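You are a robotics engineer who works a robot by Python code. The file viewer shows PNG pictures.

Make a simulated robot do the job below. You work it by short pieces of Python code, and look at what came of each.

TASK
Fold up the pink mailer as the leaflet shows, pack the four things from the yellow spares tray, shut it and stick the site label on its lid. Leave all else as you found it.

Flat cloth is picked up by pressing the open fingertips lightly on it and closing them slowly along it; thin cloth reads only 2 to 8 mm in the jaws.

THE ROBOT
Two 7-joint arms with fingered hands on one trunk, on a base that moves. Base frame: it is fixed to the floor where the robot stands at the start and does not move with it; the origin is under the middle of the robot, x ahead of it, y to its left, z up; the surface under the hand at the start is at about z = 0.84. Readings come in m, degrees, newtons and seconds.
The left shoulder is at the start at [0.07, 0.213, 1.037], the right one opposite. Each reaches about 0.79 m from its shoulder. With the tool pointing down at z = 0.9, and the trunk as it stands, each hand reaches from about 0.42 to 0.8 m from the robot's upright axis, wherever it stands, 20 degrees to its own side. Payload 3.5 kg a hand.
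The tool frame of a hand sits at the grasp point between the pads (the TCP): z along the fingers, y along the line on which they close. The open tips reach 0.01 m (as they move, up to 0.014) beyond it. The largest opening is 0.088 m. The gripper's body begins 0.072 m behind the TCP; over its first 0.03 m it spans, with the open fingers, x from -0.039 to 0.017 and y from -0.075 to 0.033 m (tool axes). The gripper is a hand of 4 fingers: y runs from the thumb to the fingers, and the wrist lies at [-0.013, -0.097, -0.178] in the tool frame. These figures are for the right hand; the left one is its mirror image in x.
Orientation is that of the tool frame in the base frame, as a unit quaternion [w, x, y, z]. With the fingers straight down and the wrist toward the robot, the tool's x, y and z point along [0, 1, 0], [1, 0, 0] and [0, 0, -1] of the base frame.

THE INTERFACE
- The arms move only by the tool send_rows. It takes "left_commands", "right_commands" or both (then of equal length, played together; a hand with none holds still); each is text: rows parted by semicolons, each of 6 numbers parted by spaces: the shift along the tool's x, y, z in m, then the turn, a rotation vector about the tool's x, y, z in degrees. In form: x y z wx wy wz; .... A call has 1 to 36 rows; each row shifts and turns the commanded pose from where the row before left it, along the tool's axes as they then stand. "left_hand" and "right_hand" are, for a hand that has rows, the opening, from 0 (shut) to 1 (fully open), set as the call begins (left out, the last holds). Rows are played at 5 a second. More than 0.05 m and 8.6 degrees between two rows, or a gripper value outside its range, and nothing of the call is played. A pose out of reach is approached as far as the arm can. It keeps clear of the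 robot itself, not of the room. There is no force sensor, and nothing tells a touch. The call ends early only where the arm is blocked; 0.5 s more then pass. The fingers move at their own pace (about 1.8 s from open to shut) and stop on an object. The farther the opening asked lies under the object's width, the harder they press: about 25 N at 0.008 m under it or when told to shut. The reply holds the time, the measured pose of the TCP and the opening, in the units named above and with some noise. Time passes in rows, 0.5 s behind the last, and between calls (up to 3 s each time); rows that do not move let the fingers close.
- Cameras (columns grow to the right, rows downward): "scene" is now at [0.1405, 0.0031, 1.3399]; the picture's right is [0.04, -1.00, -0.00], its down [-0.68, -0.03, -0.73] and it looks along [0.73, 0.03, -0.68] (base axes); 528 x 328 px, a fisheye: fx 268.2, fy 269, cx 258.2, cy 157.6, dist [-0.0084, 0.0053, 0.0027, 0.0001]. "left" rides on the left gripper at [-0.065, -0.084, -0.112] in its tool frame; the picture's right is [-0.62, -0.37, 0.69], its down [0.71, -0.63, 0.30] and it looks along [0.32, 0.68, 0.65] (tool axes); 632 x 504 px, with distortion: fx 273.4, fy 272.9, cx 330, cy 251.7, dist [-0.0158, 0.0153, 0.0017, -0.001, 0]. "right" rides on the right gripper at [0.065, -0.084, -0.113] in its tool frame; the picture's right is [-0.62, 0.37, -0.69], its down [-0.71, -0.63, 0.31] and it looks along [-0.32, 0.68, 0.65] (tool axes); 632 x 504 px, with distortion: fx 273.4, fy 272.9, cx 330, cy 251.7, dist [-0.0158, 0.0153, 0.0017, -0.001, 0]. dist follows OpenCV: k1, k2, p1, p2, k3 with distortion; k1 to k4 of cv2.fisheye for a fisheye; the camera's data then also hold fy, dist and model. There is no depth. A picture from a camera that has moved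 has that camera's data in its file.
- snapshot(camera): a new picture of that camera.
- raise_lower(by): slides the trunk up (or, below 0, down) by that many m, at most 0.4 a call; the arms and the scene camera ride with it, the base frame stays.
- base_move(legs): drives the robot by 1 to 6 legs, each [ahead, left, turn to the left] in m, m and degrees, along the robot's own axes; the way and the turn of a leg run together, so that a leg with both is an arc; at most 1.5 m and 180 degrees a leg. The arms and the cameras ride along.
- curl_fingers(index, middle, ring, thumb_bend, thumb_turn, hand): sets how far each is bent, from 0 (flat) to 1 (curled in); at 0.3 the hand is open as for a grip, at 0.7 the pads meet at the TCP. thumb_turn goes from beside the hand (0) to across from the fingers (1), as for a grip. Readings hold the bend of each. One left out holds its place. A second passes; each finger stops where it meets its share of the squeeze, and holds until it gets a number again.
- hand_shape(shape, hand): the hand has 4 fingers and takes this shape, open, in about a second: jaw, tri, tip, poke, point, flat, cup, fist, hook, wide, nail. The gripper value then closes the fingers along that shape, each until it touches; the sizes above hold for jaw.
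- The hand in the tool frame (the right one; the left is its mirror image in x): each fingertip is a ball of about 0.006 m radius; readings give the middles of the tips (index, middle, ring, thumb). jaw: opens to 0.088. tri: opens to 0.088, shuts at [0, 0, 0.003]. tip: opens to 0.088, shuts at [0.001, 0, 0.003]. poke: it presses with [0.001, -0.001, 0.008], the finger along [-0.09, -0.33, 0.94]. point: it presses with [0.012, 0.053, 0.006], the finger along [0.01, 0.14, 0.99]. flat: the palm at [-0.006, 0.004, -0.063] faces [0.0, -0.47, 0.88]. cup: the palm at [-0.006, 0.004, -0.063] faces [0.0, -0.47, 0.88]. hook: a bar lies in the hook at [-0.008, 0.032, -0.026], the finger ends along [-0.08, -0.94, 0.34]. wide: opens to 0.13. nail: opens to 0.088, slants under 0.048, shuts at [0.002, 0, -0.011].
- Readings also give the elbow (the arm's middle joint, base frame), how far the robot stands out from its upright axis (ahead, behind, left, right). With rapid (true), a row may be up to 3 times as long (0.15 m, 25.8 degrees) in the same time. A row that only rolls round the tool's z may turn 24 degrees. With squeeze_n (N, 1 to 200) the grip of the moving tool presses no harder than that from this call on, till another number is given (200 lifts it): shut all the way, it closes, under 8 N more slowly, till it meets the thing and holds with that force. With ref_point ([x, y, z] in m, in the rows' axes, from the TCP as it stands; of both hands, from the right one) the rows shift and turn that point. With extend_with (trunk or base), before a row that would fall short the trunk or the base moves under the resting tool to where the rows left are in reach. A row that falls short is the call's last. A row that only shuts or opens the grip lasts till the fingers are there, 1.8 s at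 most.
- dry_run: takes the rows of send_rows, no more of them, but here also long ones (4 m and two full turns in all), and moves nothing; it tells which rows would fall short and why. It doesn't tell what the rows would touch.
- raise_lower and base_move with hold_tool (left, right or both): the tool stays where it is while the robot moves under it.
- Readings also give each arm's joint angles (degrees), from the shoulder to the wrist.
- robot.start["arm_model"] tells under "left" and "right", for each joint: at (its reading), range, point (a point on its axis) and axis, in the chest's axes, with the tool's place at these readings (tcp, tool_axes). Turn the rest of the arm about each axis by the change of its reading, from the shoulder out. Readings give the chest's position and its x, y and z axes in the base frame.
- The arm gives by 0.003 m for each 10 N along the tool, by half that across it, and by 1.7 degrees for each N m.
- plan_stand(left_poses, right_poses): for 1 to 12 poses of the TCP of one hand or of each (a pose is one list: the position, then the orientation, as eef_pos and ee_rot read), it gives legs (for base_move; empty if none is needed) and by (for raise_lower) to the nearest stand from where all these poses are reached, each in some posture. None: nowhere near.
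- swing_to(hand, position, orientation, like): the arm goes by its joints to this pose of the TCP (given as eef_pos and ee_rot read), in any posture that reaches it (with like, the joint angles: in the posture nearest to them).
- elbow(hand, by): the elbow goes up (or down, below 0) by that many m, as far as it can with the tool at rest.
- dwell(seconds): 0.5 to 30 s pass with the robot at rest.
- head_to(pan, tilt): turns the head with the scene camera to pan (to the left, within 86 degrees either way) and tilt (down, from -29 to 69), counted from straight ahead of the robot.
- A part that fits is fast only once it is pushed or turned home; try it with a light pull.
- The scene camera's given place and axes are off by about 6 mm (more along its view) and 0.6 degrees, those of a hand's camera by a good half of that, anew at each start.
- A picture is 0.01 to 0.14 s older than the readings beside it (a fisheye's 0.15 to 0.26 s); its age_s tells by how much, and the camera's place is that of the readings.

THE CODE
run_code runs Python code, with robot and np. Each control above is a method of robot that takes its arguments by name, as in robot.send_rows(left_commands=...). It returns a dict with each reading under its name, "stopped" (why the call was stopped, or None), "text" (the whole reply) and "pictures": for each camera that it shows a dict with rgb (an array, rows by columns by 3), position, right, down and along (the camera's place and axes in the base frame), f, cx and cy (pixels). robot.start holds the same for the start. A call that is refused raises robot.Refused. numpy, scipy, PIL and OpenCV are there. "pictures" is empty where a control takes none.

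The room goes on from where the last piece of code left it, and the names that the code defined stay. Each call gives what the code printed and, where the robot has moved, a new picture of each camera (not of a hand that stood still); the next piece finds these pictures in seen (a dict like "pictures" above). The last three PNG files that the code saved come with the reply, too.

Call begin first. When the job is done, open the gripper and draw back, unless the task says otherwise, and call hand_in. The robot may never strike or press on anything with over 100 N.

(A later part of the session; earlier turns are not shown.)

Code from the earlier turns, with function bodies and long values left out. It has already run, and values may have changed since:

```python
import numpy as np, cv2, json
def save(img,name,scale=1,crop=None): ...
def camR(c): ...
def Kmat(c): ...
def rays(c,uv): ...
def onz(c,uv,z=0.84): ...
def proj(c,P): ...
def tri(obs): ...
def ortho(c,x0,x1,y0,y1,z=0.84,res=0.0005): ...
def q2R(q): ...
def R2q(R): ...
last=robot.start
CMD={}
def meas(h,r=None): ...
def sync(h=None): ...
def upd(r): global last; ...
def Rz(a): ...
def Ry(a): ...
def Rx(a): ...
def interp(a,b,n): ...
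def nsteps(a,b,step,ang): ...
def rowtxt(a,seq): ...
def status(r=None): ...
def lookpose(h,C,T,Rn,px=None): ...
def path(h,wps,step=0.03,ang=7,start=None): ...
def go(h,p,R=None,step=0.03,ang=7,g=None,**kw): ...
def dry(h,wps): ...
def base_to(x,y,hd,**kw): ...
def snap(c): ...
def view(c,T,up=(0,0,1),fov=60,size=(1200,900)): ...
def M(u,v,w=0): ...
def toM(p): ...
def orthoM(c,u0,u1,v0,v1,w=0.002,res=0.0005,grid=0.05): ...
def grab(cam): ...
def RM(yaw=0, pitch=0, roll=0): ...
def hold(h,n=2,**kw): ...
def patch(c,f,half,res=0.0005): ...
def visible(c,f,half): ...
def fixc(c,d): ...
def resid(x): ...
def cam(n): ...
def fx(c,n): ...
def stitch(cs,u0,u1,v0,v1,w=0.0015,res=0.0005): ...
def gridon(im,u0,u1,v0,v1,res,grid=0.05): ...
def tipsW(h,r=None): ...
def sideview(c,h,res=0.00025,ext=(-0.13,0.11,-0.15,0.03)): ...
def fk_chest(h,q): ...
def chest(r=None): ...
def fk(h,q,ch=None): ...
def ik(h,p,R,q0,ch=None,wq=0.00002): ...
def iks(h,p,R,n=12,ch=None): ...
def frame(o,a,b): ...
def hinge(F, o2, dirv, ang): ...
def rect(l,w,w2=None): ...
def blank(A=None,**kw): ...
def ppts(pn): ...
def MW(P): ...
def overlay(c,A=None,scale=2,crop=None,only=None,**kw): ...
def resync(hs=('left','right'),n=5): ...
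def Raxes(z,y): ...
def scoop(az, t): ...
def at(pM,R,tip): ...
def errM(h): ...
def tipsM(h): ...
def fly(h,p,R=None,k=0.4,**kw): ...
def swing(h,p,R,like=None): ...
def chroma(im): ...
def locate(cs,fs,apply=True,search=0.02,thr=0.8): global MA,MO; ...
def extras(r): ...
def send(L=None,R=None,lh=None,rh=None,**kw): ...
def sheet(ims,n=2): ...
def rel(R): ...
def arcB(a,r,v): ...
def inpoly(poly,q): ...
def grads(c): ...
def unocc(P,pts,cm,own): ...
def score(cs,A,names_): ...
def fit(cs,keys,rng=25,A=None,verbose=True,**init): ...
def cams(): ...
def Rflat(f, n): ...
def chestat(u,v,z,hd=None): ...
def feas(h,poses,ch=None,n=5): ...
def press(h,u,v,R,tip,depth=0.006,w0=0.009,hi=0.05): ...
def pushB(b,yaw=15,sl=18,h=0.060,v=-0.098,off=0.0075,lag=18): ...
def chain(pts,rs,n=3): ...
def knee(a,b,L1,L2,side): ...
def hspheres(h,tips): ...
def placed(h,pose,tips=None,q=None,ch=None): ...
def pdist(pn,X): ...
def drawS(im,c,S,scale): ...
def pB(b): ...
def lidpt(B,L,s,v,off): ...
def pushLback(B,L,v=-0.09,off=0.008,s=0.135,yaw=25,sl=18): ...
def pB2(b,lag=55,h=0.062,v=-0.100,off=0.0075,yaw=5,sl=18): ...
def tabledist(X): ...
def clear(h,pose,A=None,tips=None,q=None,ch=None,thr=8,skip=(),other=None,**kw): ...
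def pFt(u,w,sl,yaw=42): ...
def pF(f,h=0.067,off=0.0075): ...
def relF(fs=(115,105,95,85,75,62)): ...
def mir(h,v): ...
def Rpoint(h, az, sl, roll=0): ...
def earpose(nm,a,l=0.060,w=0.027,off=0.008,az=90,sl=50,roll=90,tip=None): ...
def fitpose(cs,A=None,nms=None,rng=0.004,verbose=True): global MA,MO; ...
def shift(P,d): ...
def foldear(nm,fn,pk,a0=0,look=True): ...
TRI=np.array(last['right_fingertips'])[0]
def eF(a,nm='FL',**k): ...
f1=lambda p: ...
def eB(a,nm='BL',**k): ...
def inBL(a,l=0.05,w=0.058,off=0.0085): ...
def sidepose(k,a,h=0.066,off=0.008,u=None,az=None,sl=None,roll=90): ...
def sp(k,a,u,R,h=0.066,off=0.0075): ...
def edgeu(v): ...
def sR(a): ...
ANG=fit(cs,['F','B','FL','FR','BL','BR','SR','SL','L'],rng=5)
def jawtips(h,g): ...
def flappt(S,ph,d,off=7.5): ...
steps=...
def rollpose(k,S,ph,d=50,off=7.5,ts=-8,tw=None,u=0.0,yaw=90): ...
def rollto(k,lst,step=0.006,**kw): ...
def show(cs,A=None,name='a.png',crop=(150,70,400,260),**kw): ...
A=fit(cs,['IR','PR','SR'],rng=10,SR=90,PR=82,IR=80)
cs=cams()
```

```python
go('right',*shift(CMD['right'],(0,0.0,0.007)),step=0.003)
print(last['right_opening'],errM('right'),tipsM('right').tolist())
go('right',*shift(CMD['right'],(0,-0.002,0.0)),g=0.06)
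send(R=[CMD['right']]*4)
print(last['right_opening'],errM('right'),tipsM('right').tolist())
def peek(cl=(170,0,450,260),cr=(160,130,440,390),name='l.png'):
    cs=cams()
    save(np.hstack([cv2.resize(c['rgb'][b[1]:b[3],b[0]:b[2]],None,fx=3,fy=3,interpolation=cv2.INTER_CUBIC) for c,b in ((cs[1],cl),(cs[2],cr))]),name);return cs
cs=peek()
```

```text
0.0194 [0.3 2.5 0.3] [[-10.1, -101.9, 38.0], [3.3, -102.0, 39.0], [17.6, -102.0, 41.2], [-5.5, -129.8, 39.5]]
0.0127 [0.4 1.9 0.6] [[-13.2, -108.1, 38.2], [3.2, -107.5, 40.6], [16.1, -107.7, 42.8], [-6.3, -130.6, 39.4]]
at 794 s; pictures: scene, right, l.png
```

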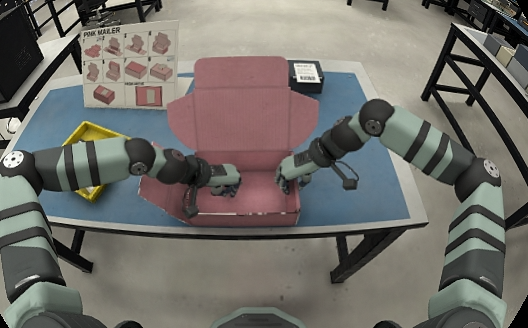

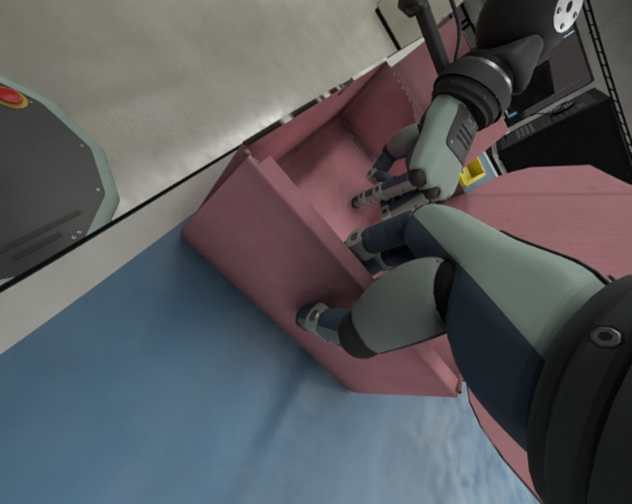

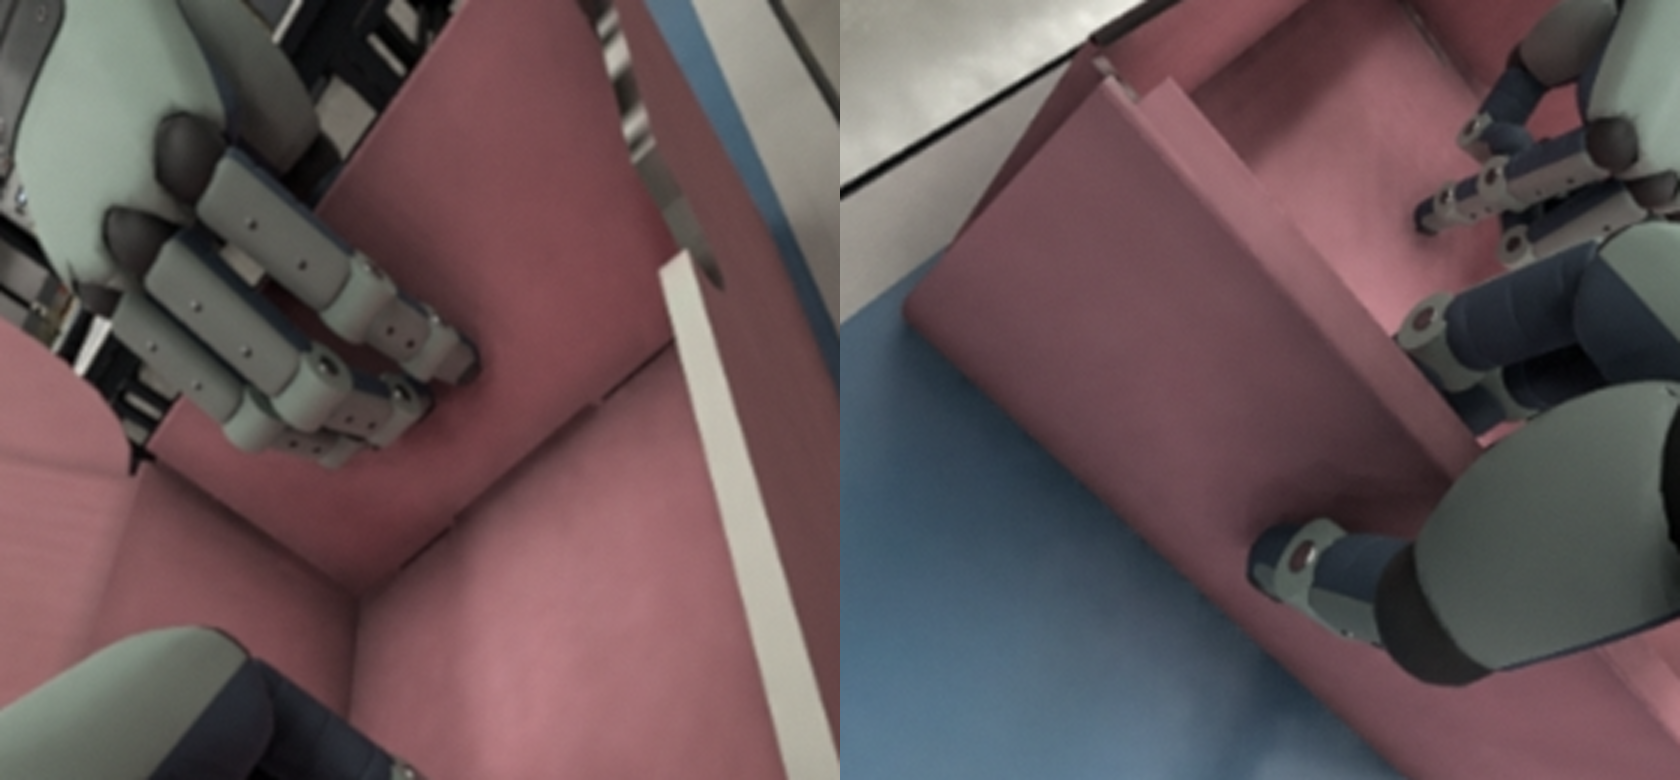

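```python
send(R=[CMD['right']]*5,rh=0.0)
print(last['right_opening'],errM('right'),tipsM('right').tolist())
cs=peek()
```

```text
0.0128 [0.1 1.  0.7] [[-9.0, -109.0, 38.7], [1.7, -109.2, 40.1], [17.0, -108.4, 43.3], [-4.5, -129.4, 39.7]]
at 796 s; pictures: scene, l.png
```

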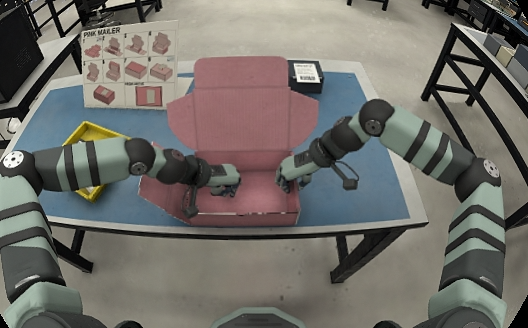

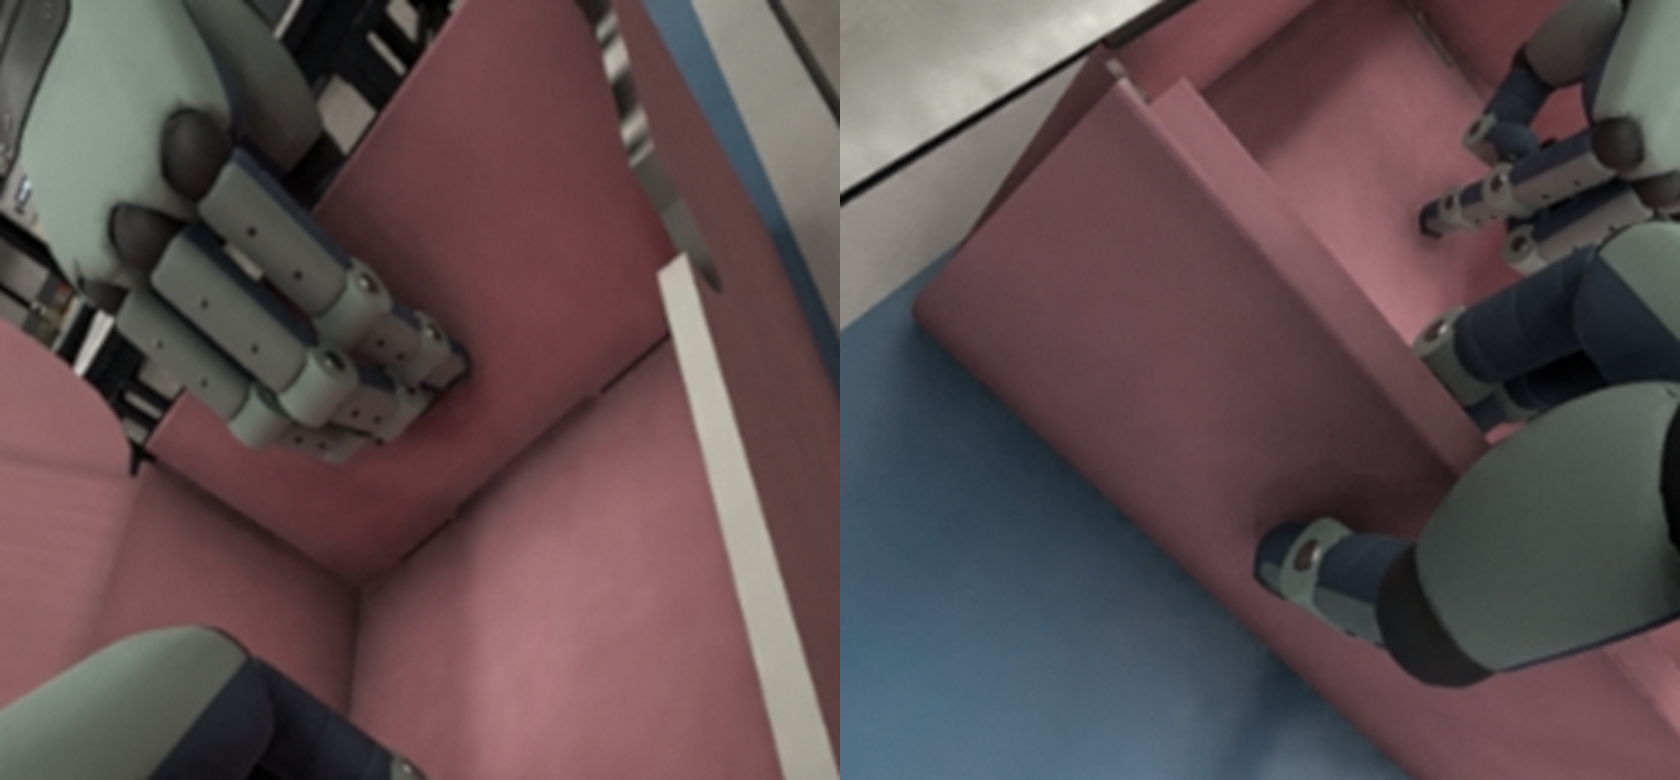

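```python
go('right',*shift(CMD['right'],(0,0.0,-0.009)),step=0.002)
send(R=[CMD['right']]*2)
print(last['right_opening'],errM('right'),tipsM('right').tolist())
cs=peek()
```

```text
0.0108 [-0.  -0.1  7.9] [[-9.1, -114.4, 37.7], [3.5, -113.4, 39.9], [16.4, -111.9, 42.2], [-5.4, -129.0, 39.0]]
at 798 s; pictures: scene, l.png
```

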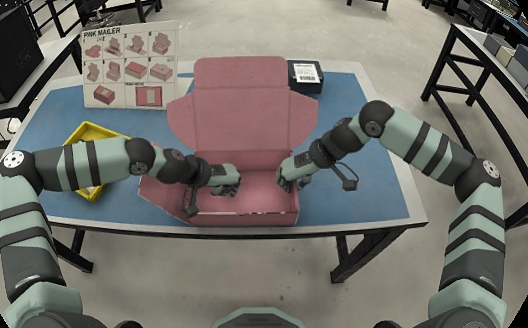

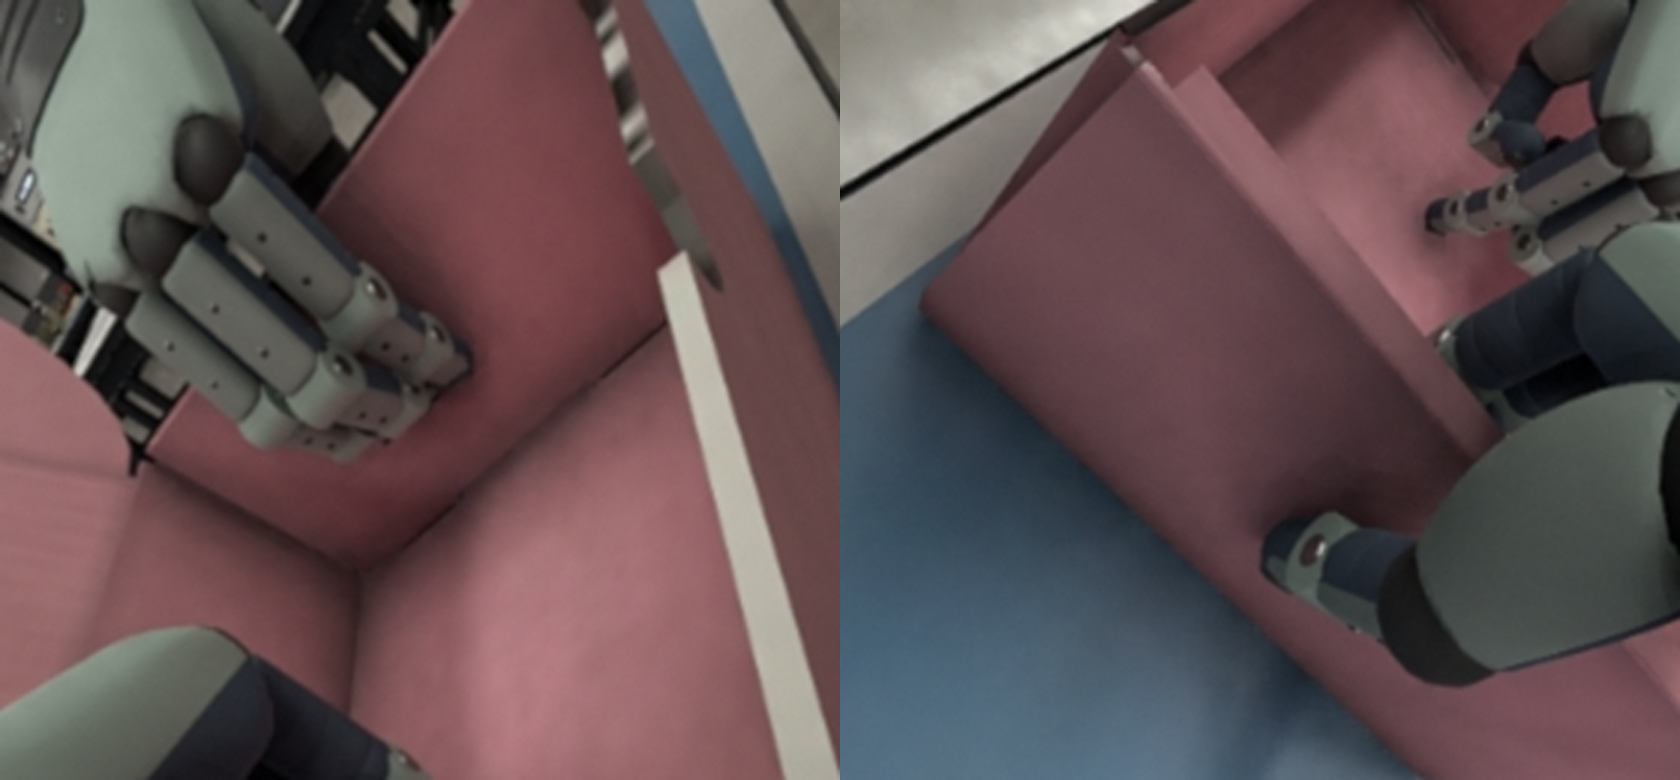

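```python
go('right',*shift(CMD['right'],(0,0.0,0.006)),step=0.003)
send(R=[CMD['right']]*4,rh=0.3)
print(last['right_opening'],errM('right'),tipsM('right').tolist())
send(R=[CMD['right']]*3,rh=0.5)
cs=peek()
```

```text
0.0261 [-0.7  2.   2. ] [[-11.1, -99.6, 36.0], [4.0, -99.7, 36.6], [17.0, -98.9, 39.8], [-6.3, -139.0, 38.1]]
at 803 s; pictures: scene, right, l.png
```

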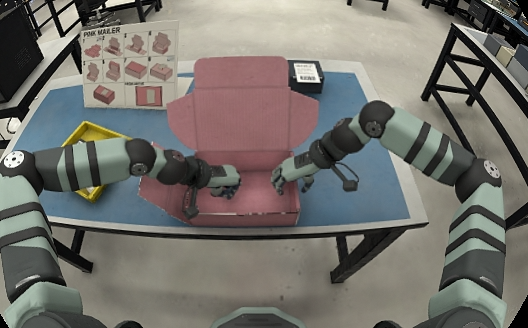

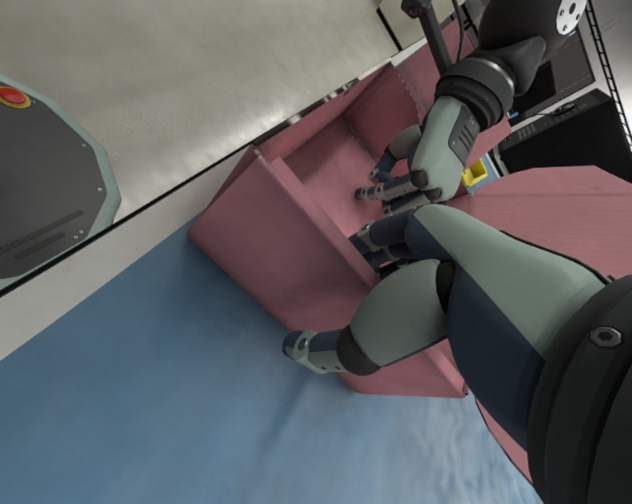

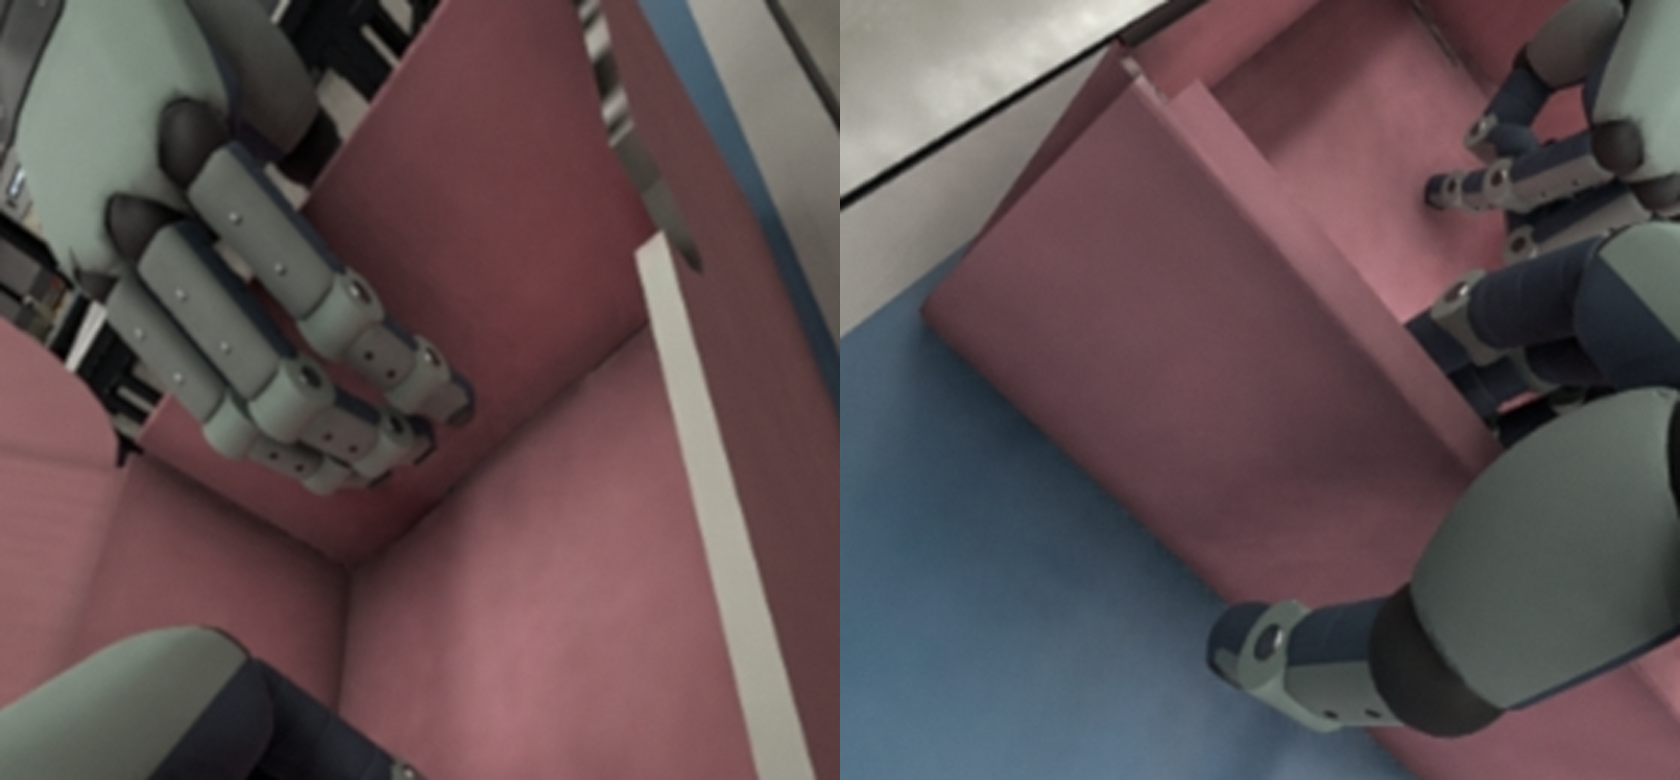

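```python
ANG.update(SR=90,PR=90,IR=90,FR=90,BR=90)
fly('right',*shift(CMD['right'],(0,0,0.10)),step=0.02)
fly('right',*shift(CMD['right'],(-0.02,-0.06,0.04)))
go('left',*shift(CMD['left'],(0,0,0.02)),step=0.01)
fly('left',*shift(CMD['left'],(0,0,0.17)))
cs=cams()
fitpose(cs,rng=0.005);ANG=fit(cs,['F','B','FL','BL','SL','PL','L','SR'],rng=6)
show(cs,None,'b.png')
tgl=(M(-0.03,0.33,0.22),RM(-80,45))
dry('left',[tgl]);status()
```

```text
pose d [ 0.  -1.7] 0.0
{'F': 87.5, 'B': 85.5, 'FL': 87.5, 'BL': 90.5, 'SL': 58.0, 'PL': -1.5, 'L': -24.5, 'SR': 90.0}
every row is in reach
left pos [0.5521 0.0818 1.0363] err [-0.0016 -0.0013  0.0009] angerr 0.2 open 0.0002 poke q [122.0, 44.7, 75.0, 114.0, 44.4, -15.7, -72.1]
right pos [ 0.4664 -0.1072  1.0188] err [ 0.0021 -0.0012  0.0005] angerr 0.0 open 0.0416 jaw q [106.7, 50.6, 94.1, 103.7, 69.6, -34.4, -114.3]
t 809.0 base [0.0912, 0.1706, -18.8] chest [0.0967, 0.1691, 1.1329] stopped None
at 809 s; pictures: scene, right, left, b.png
```

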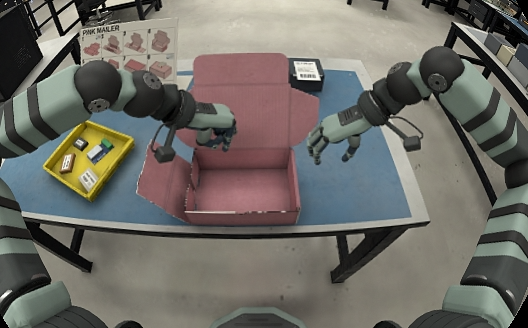

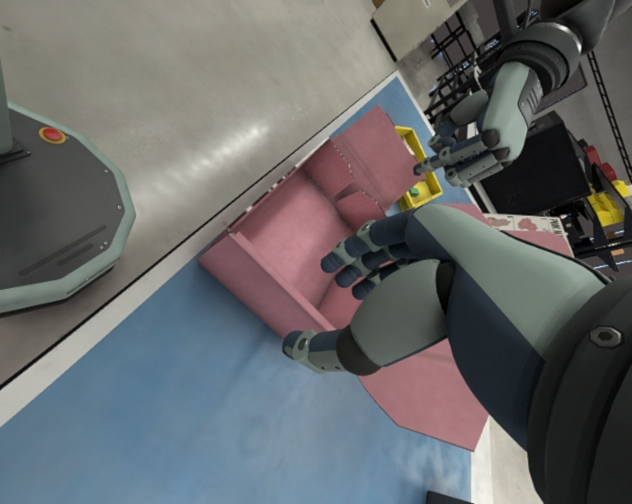

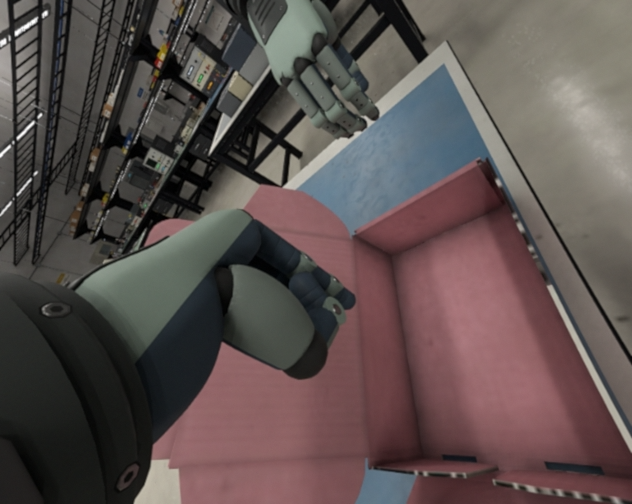

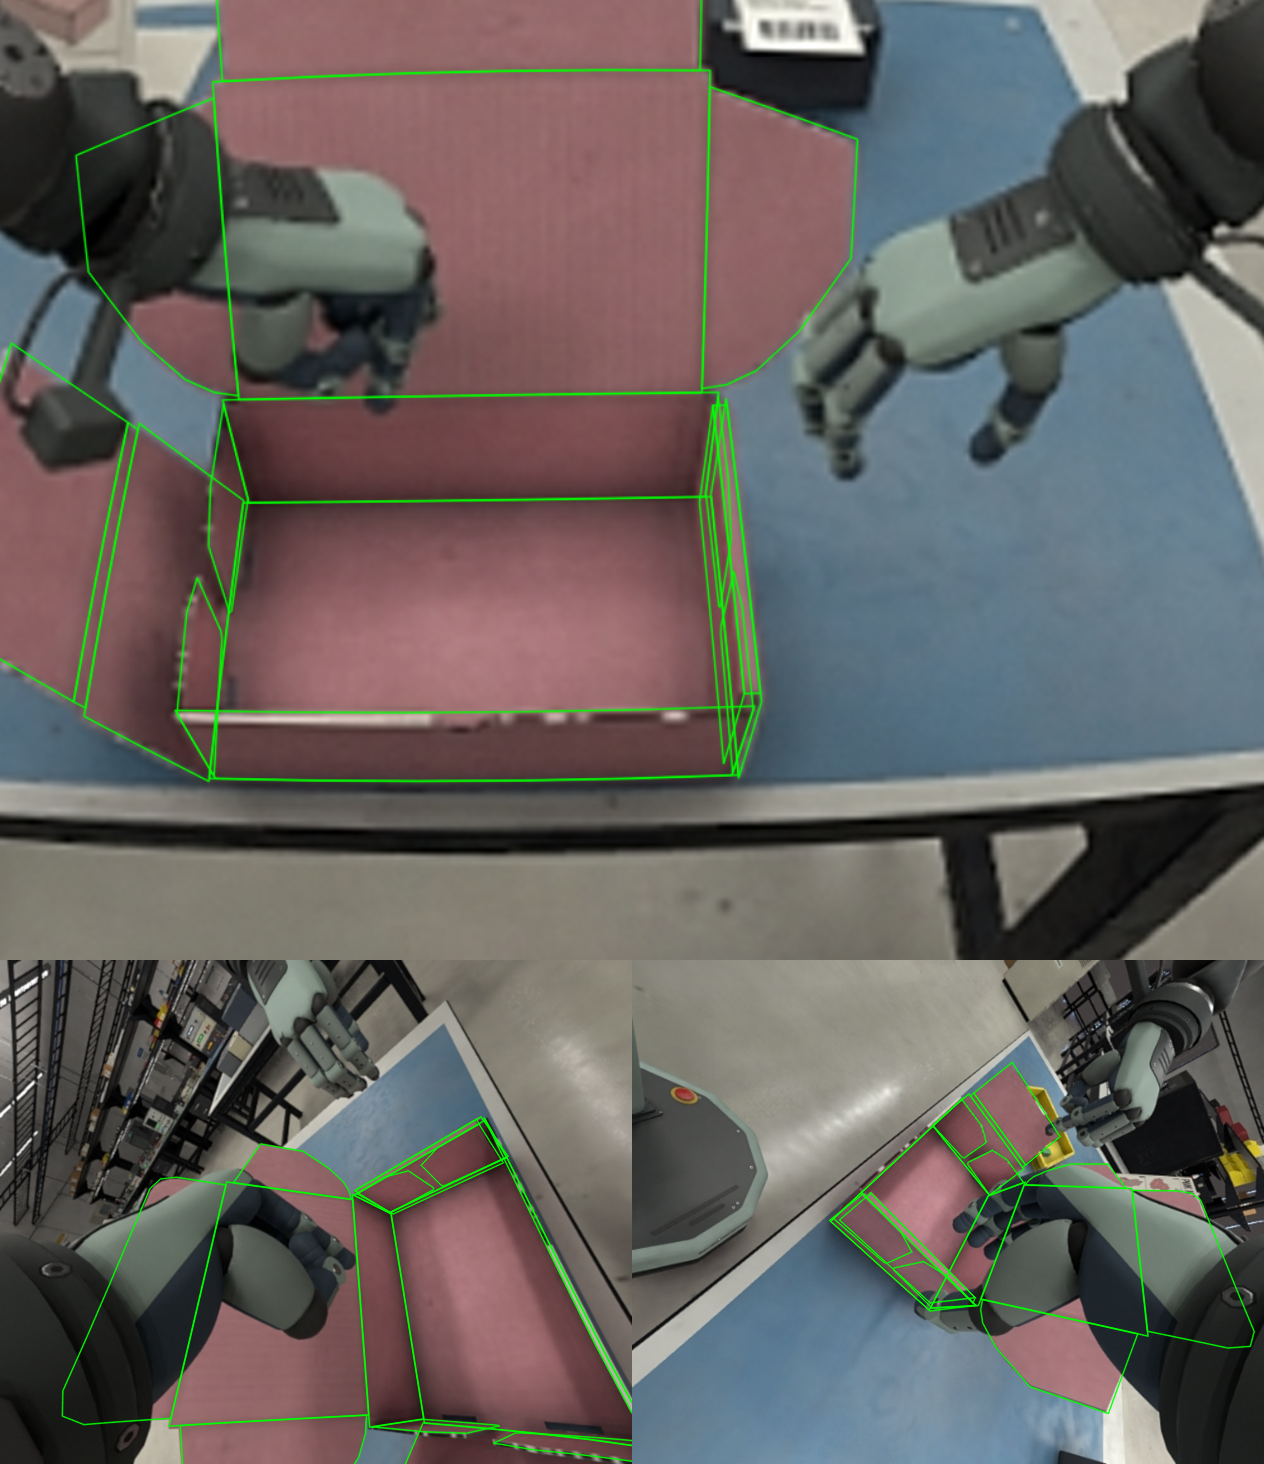

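```python
fly('left',*tgl,step=0.035)
upd(robot.hand_shape(shape='jaw',hand='left'));upd(robot.hand_shape(shape='poke',hand='right'));upd(robot.dwell(seconds=1.5))
stepsL=[(57,0,25),(57,0,7.5)]+steps[2:]
ps=[rollpose('L',S,ph,off=off)[0] for S,ph,off in stepsL]
q=np.array(last['left_joint angles'])
RH=at((0.0,-0.03,0.009),RM(65,5),TRI)
for (S,ph,off),p in zip(stepsL,ps):
    q,e=ik('left',*p,q);g=rollpose('L',S,ph)[1]
    print(S,ph,np.round(q),round(e*1000),clear('left',p,tips=jawtips('left',g),q=q,other=placed('right',RH),thr=20,skip=('SL','PL','IL','FL','BL')))
dry('left',[shift(ps[0],(0,0.04,0.02))]+ps)
print([ (toM(np.array([x,y,0.84]))*1000).round() for x,y in [(0.971,0.514),(0.807,0.320),(0.806,0.656),(0.637,0.461)]])
```

```text
57 0 [  65.   66.   95.   70.   29.  -84. -139.] 0 arm/tray:19 wrist/tray:22 cam/tray:26
57 0 [  63.   66.  100.   74.   29.  -81. -137.] 0 arm/tray:29
67 10 [  60.   67.  107.   81.   28.  -74. -132.] 0 
78 20 [  57.   66.  112.   87.   25.  -68. -127.] 0 
90 30 [  55.   64.  113.   91.   23.  -61. -125.] 0 
90 45 [  54.   62.  112.   92.   22.  -60. -125.] 0 
90 60 [  54.   61.  112.   91.   21.  -58. -126.] 0 
90 75 [  60.   61.  108.   94.   29.  -52. -128.] 0 
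90 90 [  66.   61.  105.   96.   35.  -45. -129.] 0 
90 105 [  71.   59.  103.   98.   42.  -39. -129.] 0 
90 120 [  75.   58.  100.   99.   47.  -33. -129.] 0 
90 135 [  79.   56.   97.  100.   51.  -29. -128.] 0 
90 150 [  83.   54.   93.  100.   54.  -25. -126.] 0 
90 165 [  86.   52.   91.  100.   57.  -22. -125.] 0 
90 178 [  88.   51.   89.  100.   58.  -21. -125.] 0 
every row is in reach
[array([267., 567.,   0.]), array([170., 332.,   0.]), array([ 66., 652.,   0.]), array([-35., 415.,   0.])]
at 816 s; pictures: scene, right, left
```

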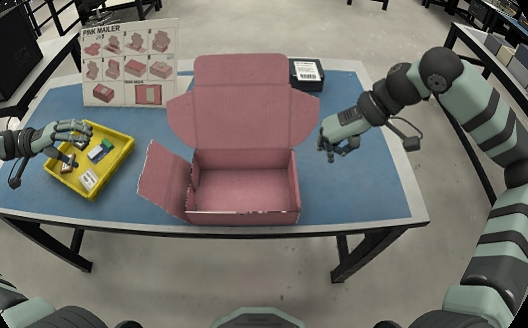

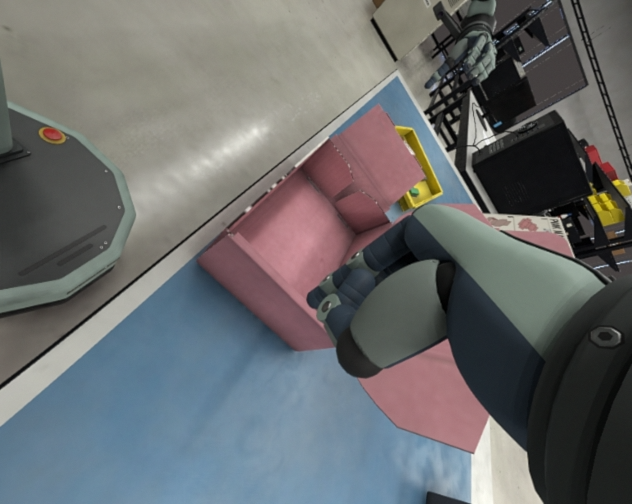

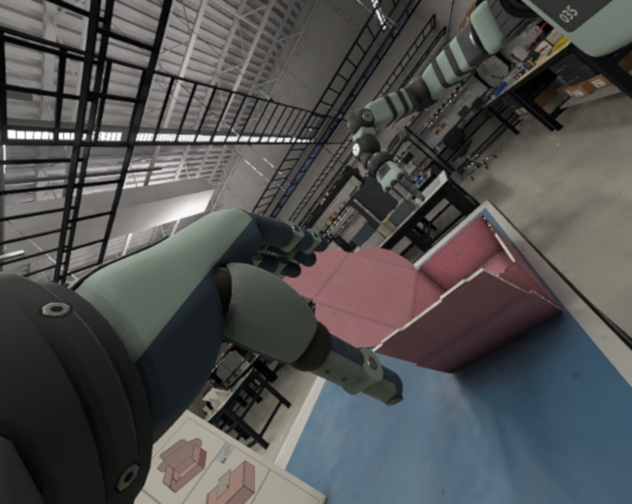

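```python
HOLDR=RM(65,5)
press('right',0.0,-0.03,HOLDR,TRI,depth=0.006,hi=0.16)
p,g,pi=rollpose('L',58,0,off=22,d=50)
p=shift(p,(0,0.007,0.012))
fly('left',*shift(p,(0,0.05,0.03)),g=g)
fly('left',*p,step=0.02);print(errM('left'),last['left_opening'],last['left_elbow'])
seq=[shift(rollpose('L',58,0)[0],(0,0.007,0.012)),shift(rollpose('L',67,10)[0],(0,0.003,0.009)),shift(rollpose('L',78,20)[0],(0,0,0.004))]
send(L=path('left',seq,step=0.006))
rollto('L',[(90,30),(90,45),(90,60)])
cs=cams()
A=fit(cs,['IL','PL','SL'],rng=15,SL=89,PL=30,IL=30)
show(cs,A,'b.png',crop=(120,70,370,260))
```

```text
press right [1.6 1.  5.5] [  1.6 -30.    8.9]
[ 0.1 -0.6  1.7] 0.0715 [0.4338, 0.5591, 1.084]
(90, 60) g 0.81 open 0.0716 err [1.5 1.1 0.8] tips [[5.9, 79.5, 119.3], [-3.7, 133.0, 52.3]]
{'IL': 29.0, 'PL': 30.0, 'SL': 90.0}
at 831 s; pictures: scene, right, left, b.png
```

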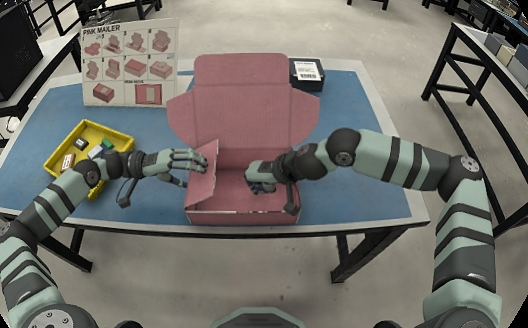

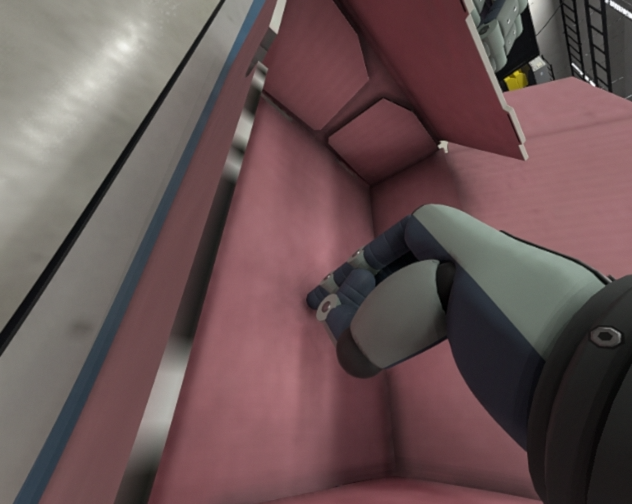

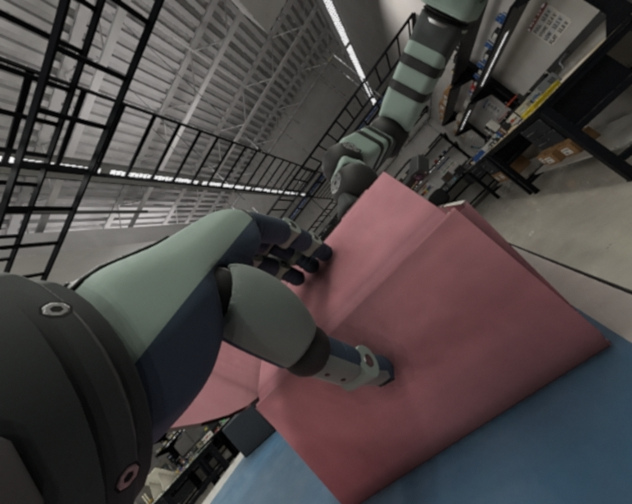

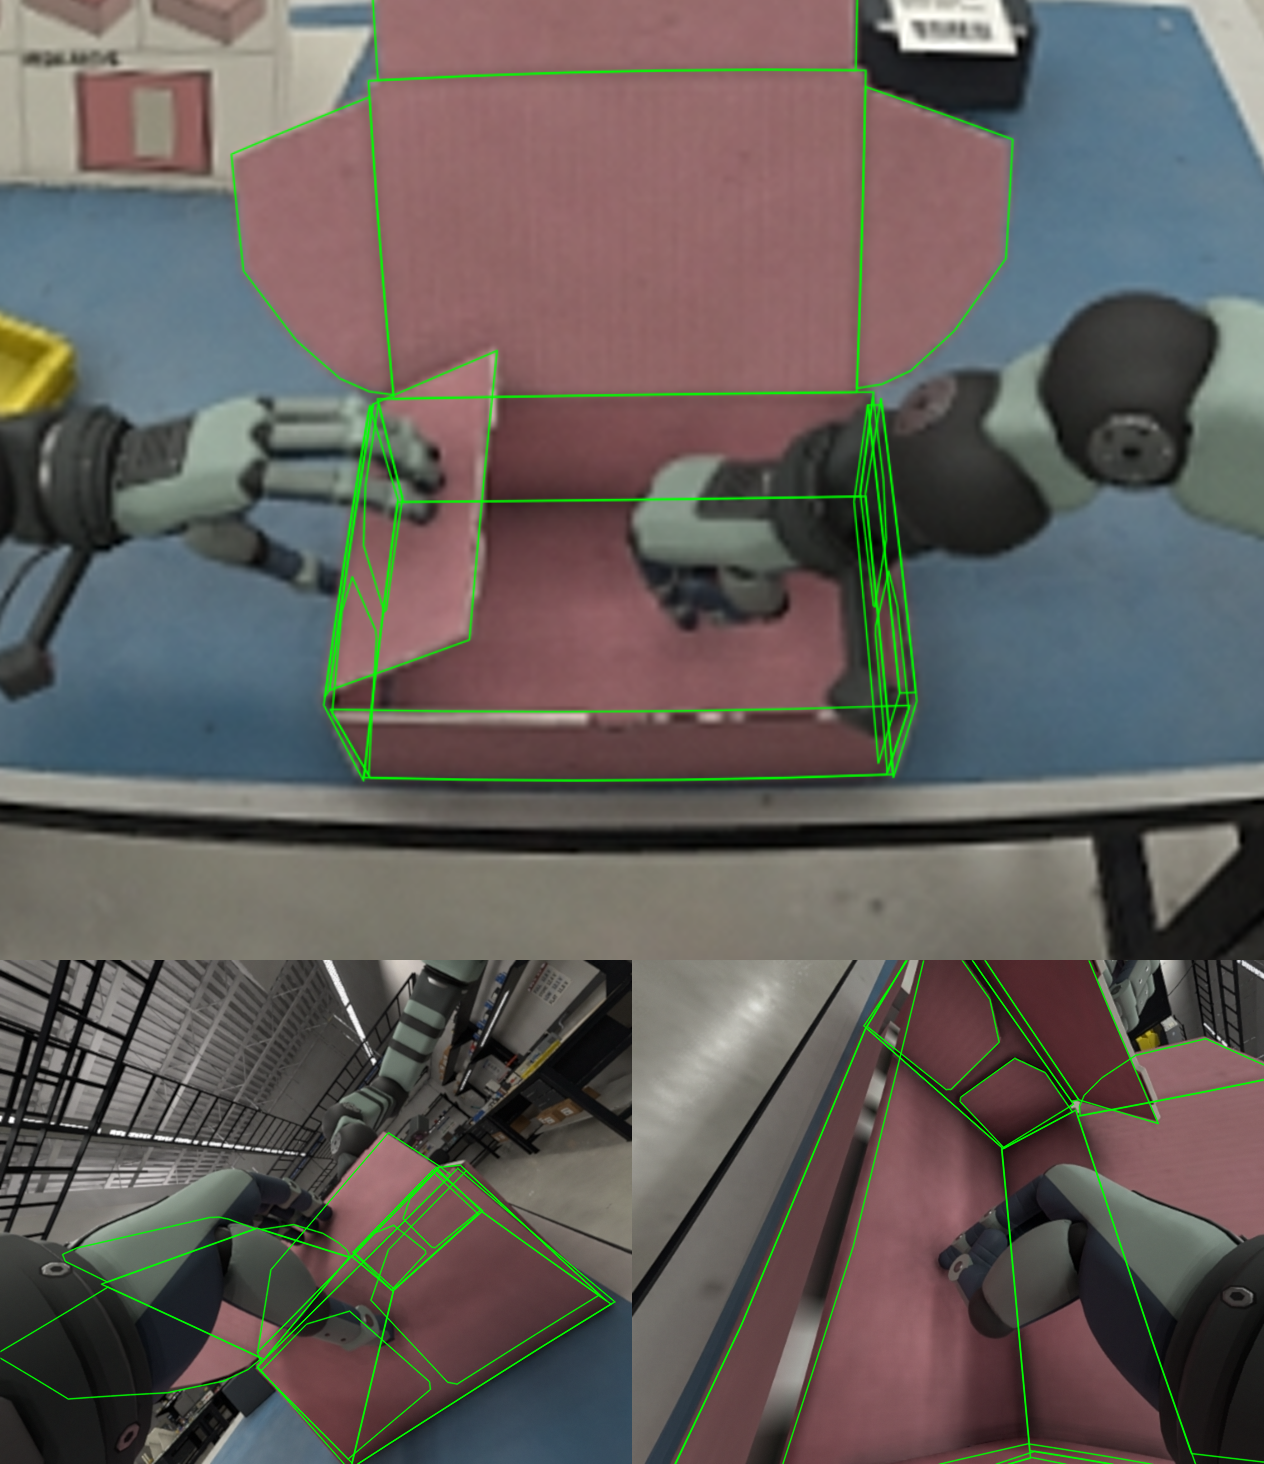

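```python
for ph in (75,90,105,120):
    rollto('L',[(90,ph-7.5),(90,ph)])
cs=cams()
fitpose(cs,A={**ANG,'SL':90,'PL':60,'IL':58},rng=0.004,nms=['F','B','SL','IL','L','WL','WR','base','SR'])
for ph in (135,150,163):
    rollto('L',[(90,ph-7),(90,ph)])
cs=peek(cl=(190,130,470,390),cr=(210,0,490,260))
```

```text
(90, 75) g 0.78 open 0.065 err [0.5 1.9 0.4] tips [[4.1, 75.7, 106.4], [-5.2, 131.2, 51.2]]
(90, 90) g 0.74 open 0.0686 err [ 1.  -0.   1.1] tips [[4.3, 69.0, 93.3], [-4.5, 132.9, 46.8]]
(90, 105) g 0.68 open 0.0579 err [-0.3  0.2  0.1] tips [[3.7, 68.8, 78.0], [-5.2, 128.5, 45.3]]
(90, 120) g 0.60 open 0.0501 err [0.5 1.1 0.5] tips [[4.1, 72.7, 66.1], [-4.0, 131.0, 43.3]]
pose d [-0.7  1. ] 0.0
(90, 135) g 0.51 open 0.0415 err [0.  0.6 1. ] tips [[4.6, 77.9, 52.7], [-5.1, 129.2, 41.9]]
(90, 150) g 0.39 open 0.0324 err [ 1.  -0.5  2.1] tips [[4.3, 87.3, 44.1], [-4.5, 128.5, 39.2]]
(90, 163) g 0.28 open 0.0248 err [1.2 0.5 2.6] tips [[5.4, 97.3, 38.9], [-4.2, 128.0, 38.0]]
at 840 s; pictures: scene, left, l.png
```

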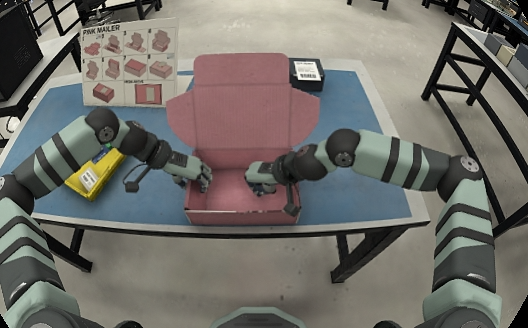

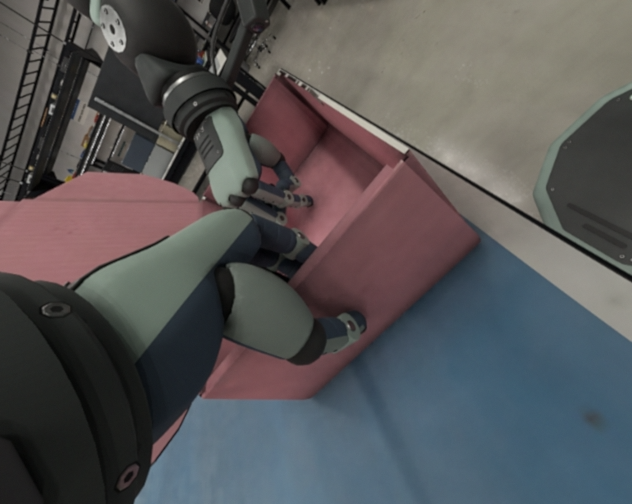

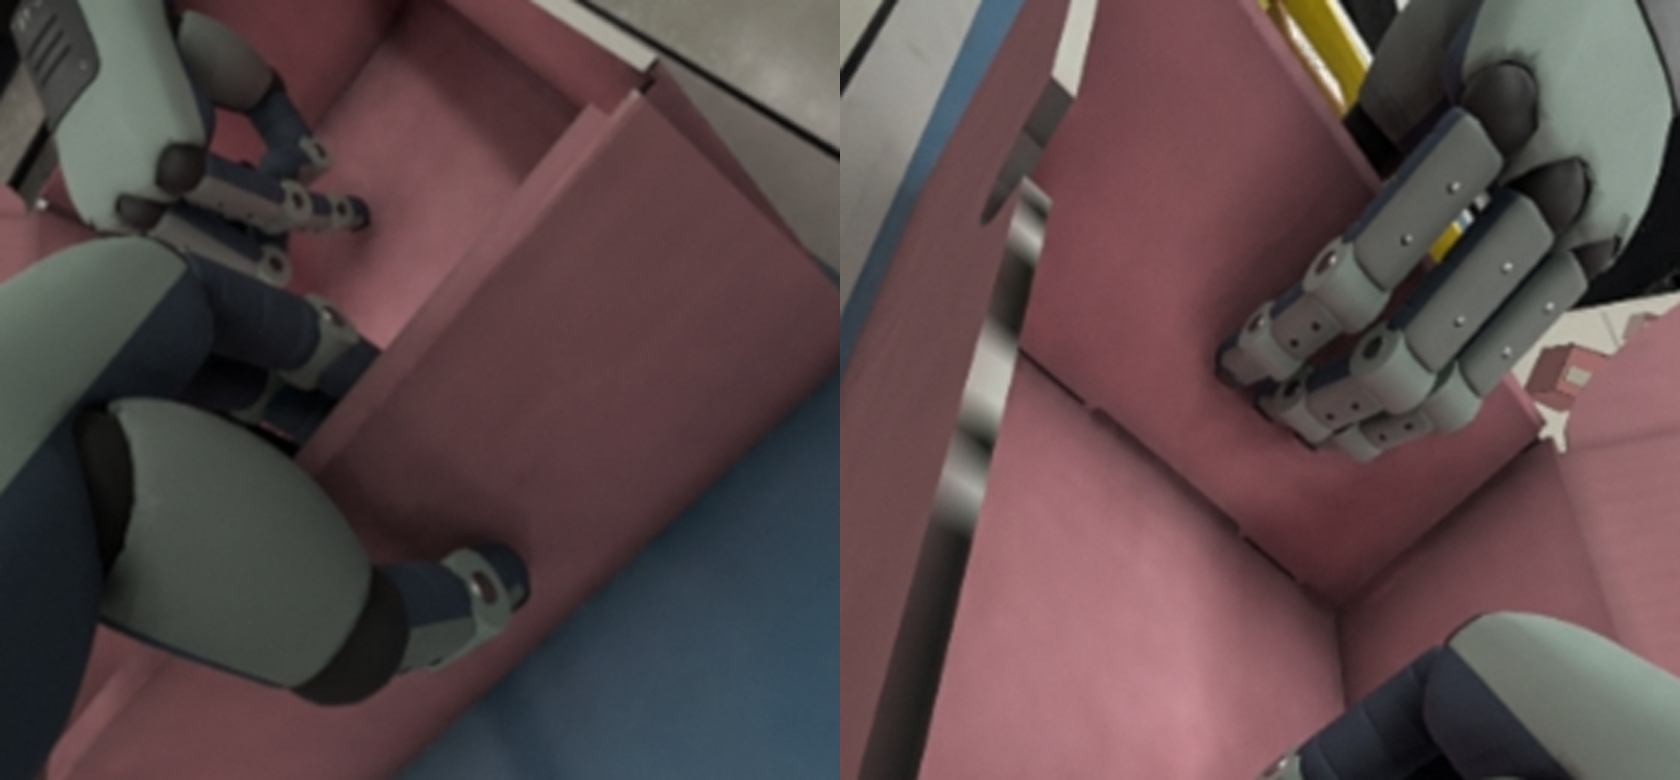

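```python
Rv=RM(-90,0)
def tcpat(v,w): 
    c=toM(CMD['left'][0]);return M(c[0],v,w)
go('left',tcpat(0.1165,0.040),Rv,g=0.16,step=0.002);print(last['left_opening'],errM('left'),tipsM('left')[[1,3]].tolist())
go('left',tcpat(0.1195,0.040),Rv,g=0.05,step=0.002);send(L=[CMD['left']]*3);print(last['left_opening'],errM('left'),tipsM('left')[[1,3]].tolist())
send(L=[CMD['left']]*6,lh=0.0);print(last['left_opening'],errM('left'),tipsM('left')[[1,3]].tolist())
cs=peek(cl=(190,130,470,390),cr=(210,0,490,260),name='l1.png')
go('left',*shift(CMD['left'],(0,0.0005,-0.008)),step=0.002);send(L=[CMD['left']]*3)
print(last['left_opening'],errM('left'),tipsM('left')[[1,3]].tolist())
cs=peek(cl=(190,130,470,390),cr=(210,0,490,260),name='l2.png')
```

```text
0.0202 [ 1.4 -2.   1. ] [[4.7, 98.7, 38.6], [-3.6, 127.8, 38.3]]
0.0193 [ 1.1 -4.6  1.2] [[5.5, 99.4, 38.6], [-3.9, 128.2, 38.4]]
0.0194 [ 1.3 -4.5  1.1] [[4.2, 97.9, 38.1], [-3.7, 128.3, 38.3]]
0.0198 [ 1.5 -5.1  8.1] [[5.0, 98.4, 38.4], [-3.4, 128.2, 37.2]]
at 847 s; pictures: scene, left, l1.png, l2.png
```

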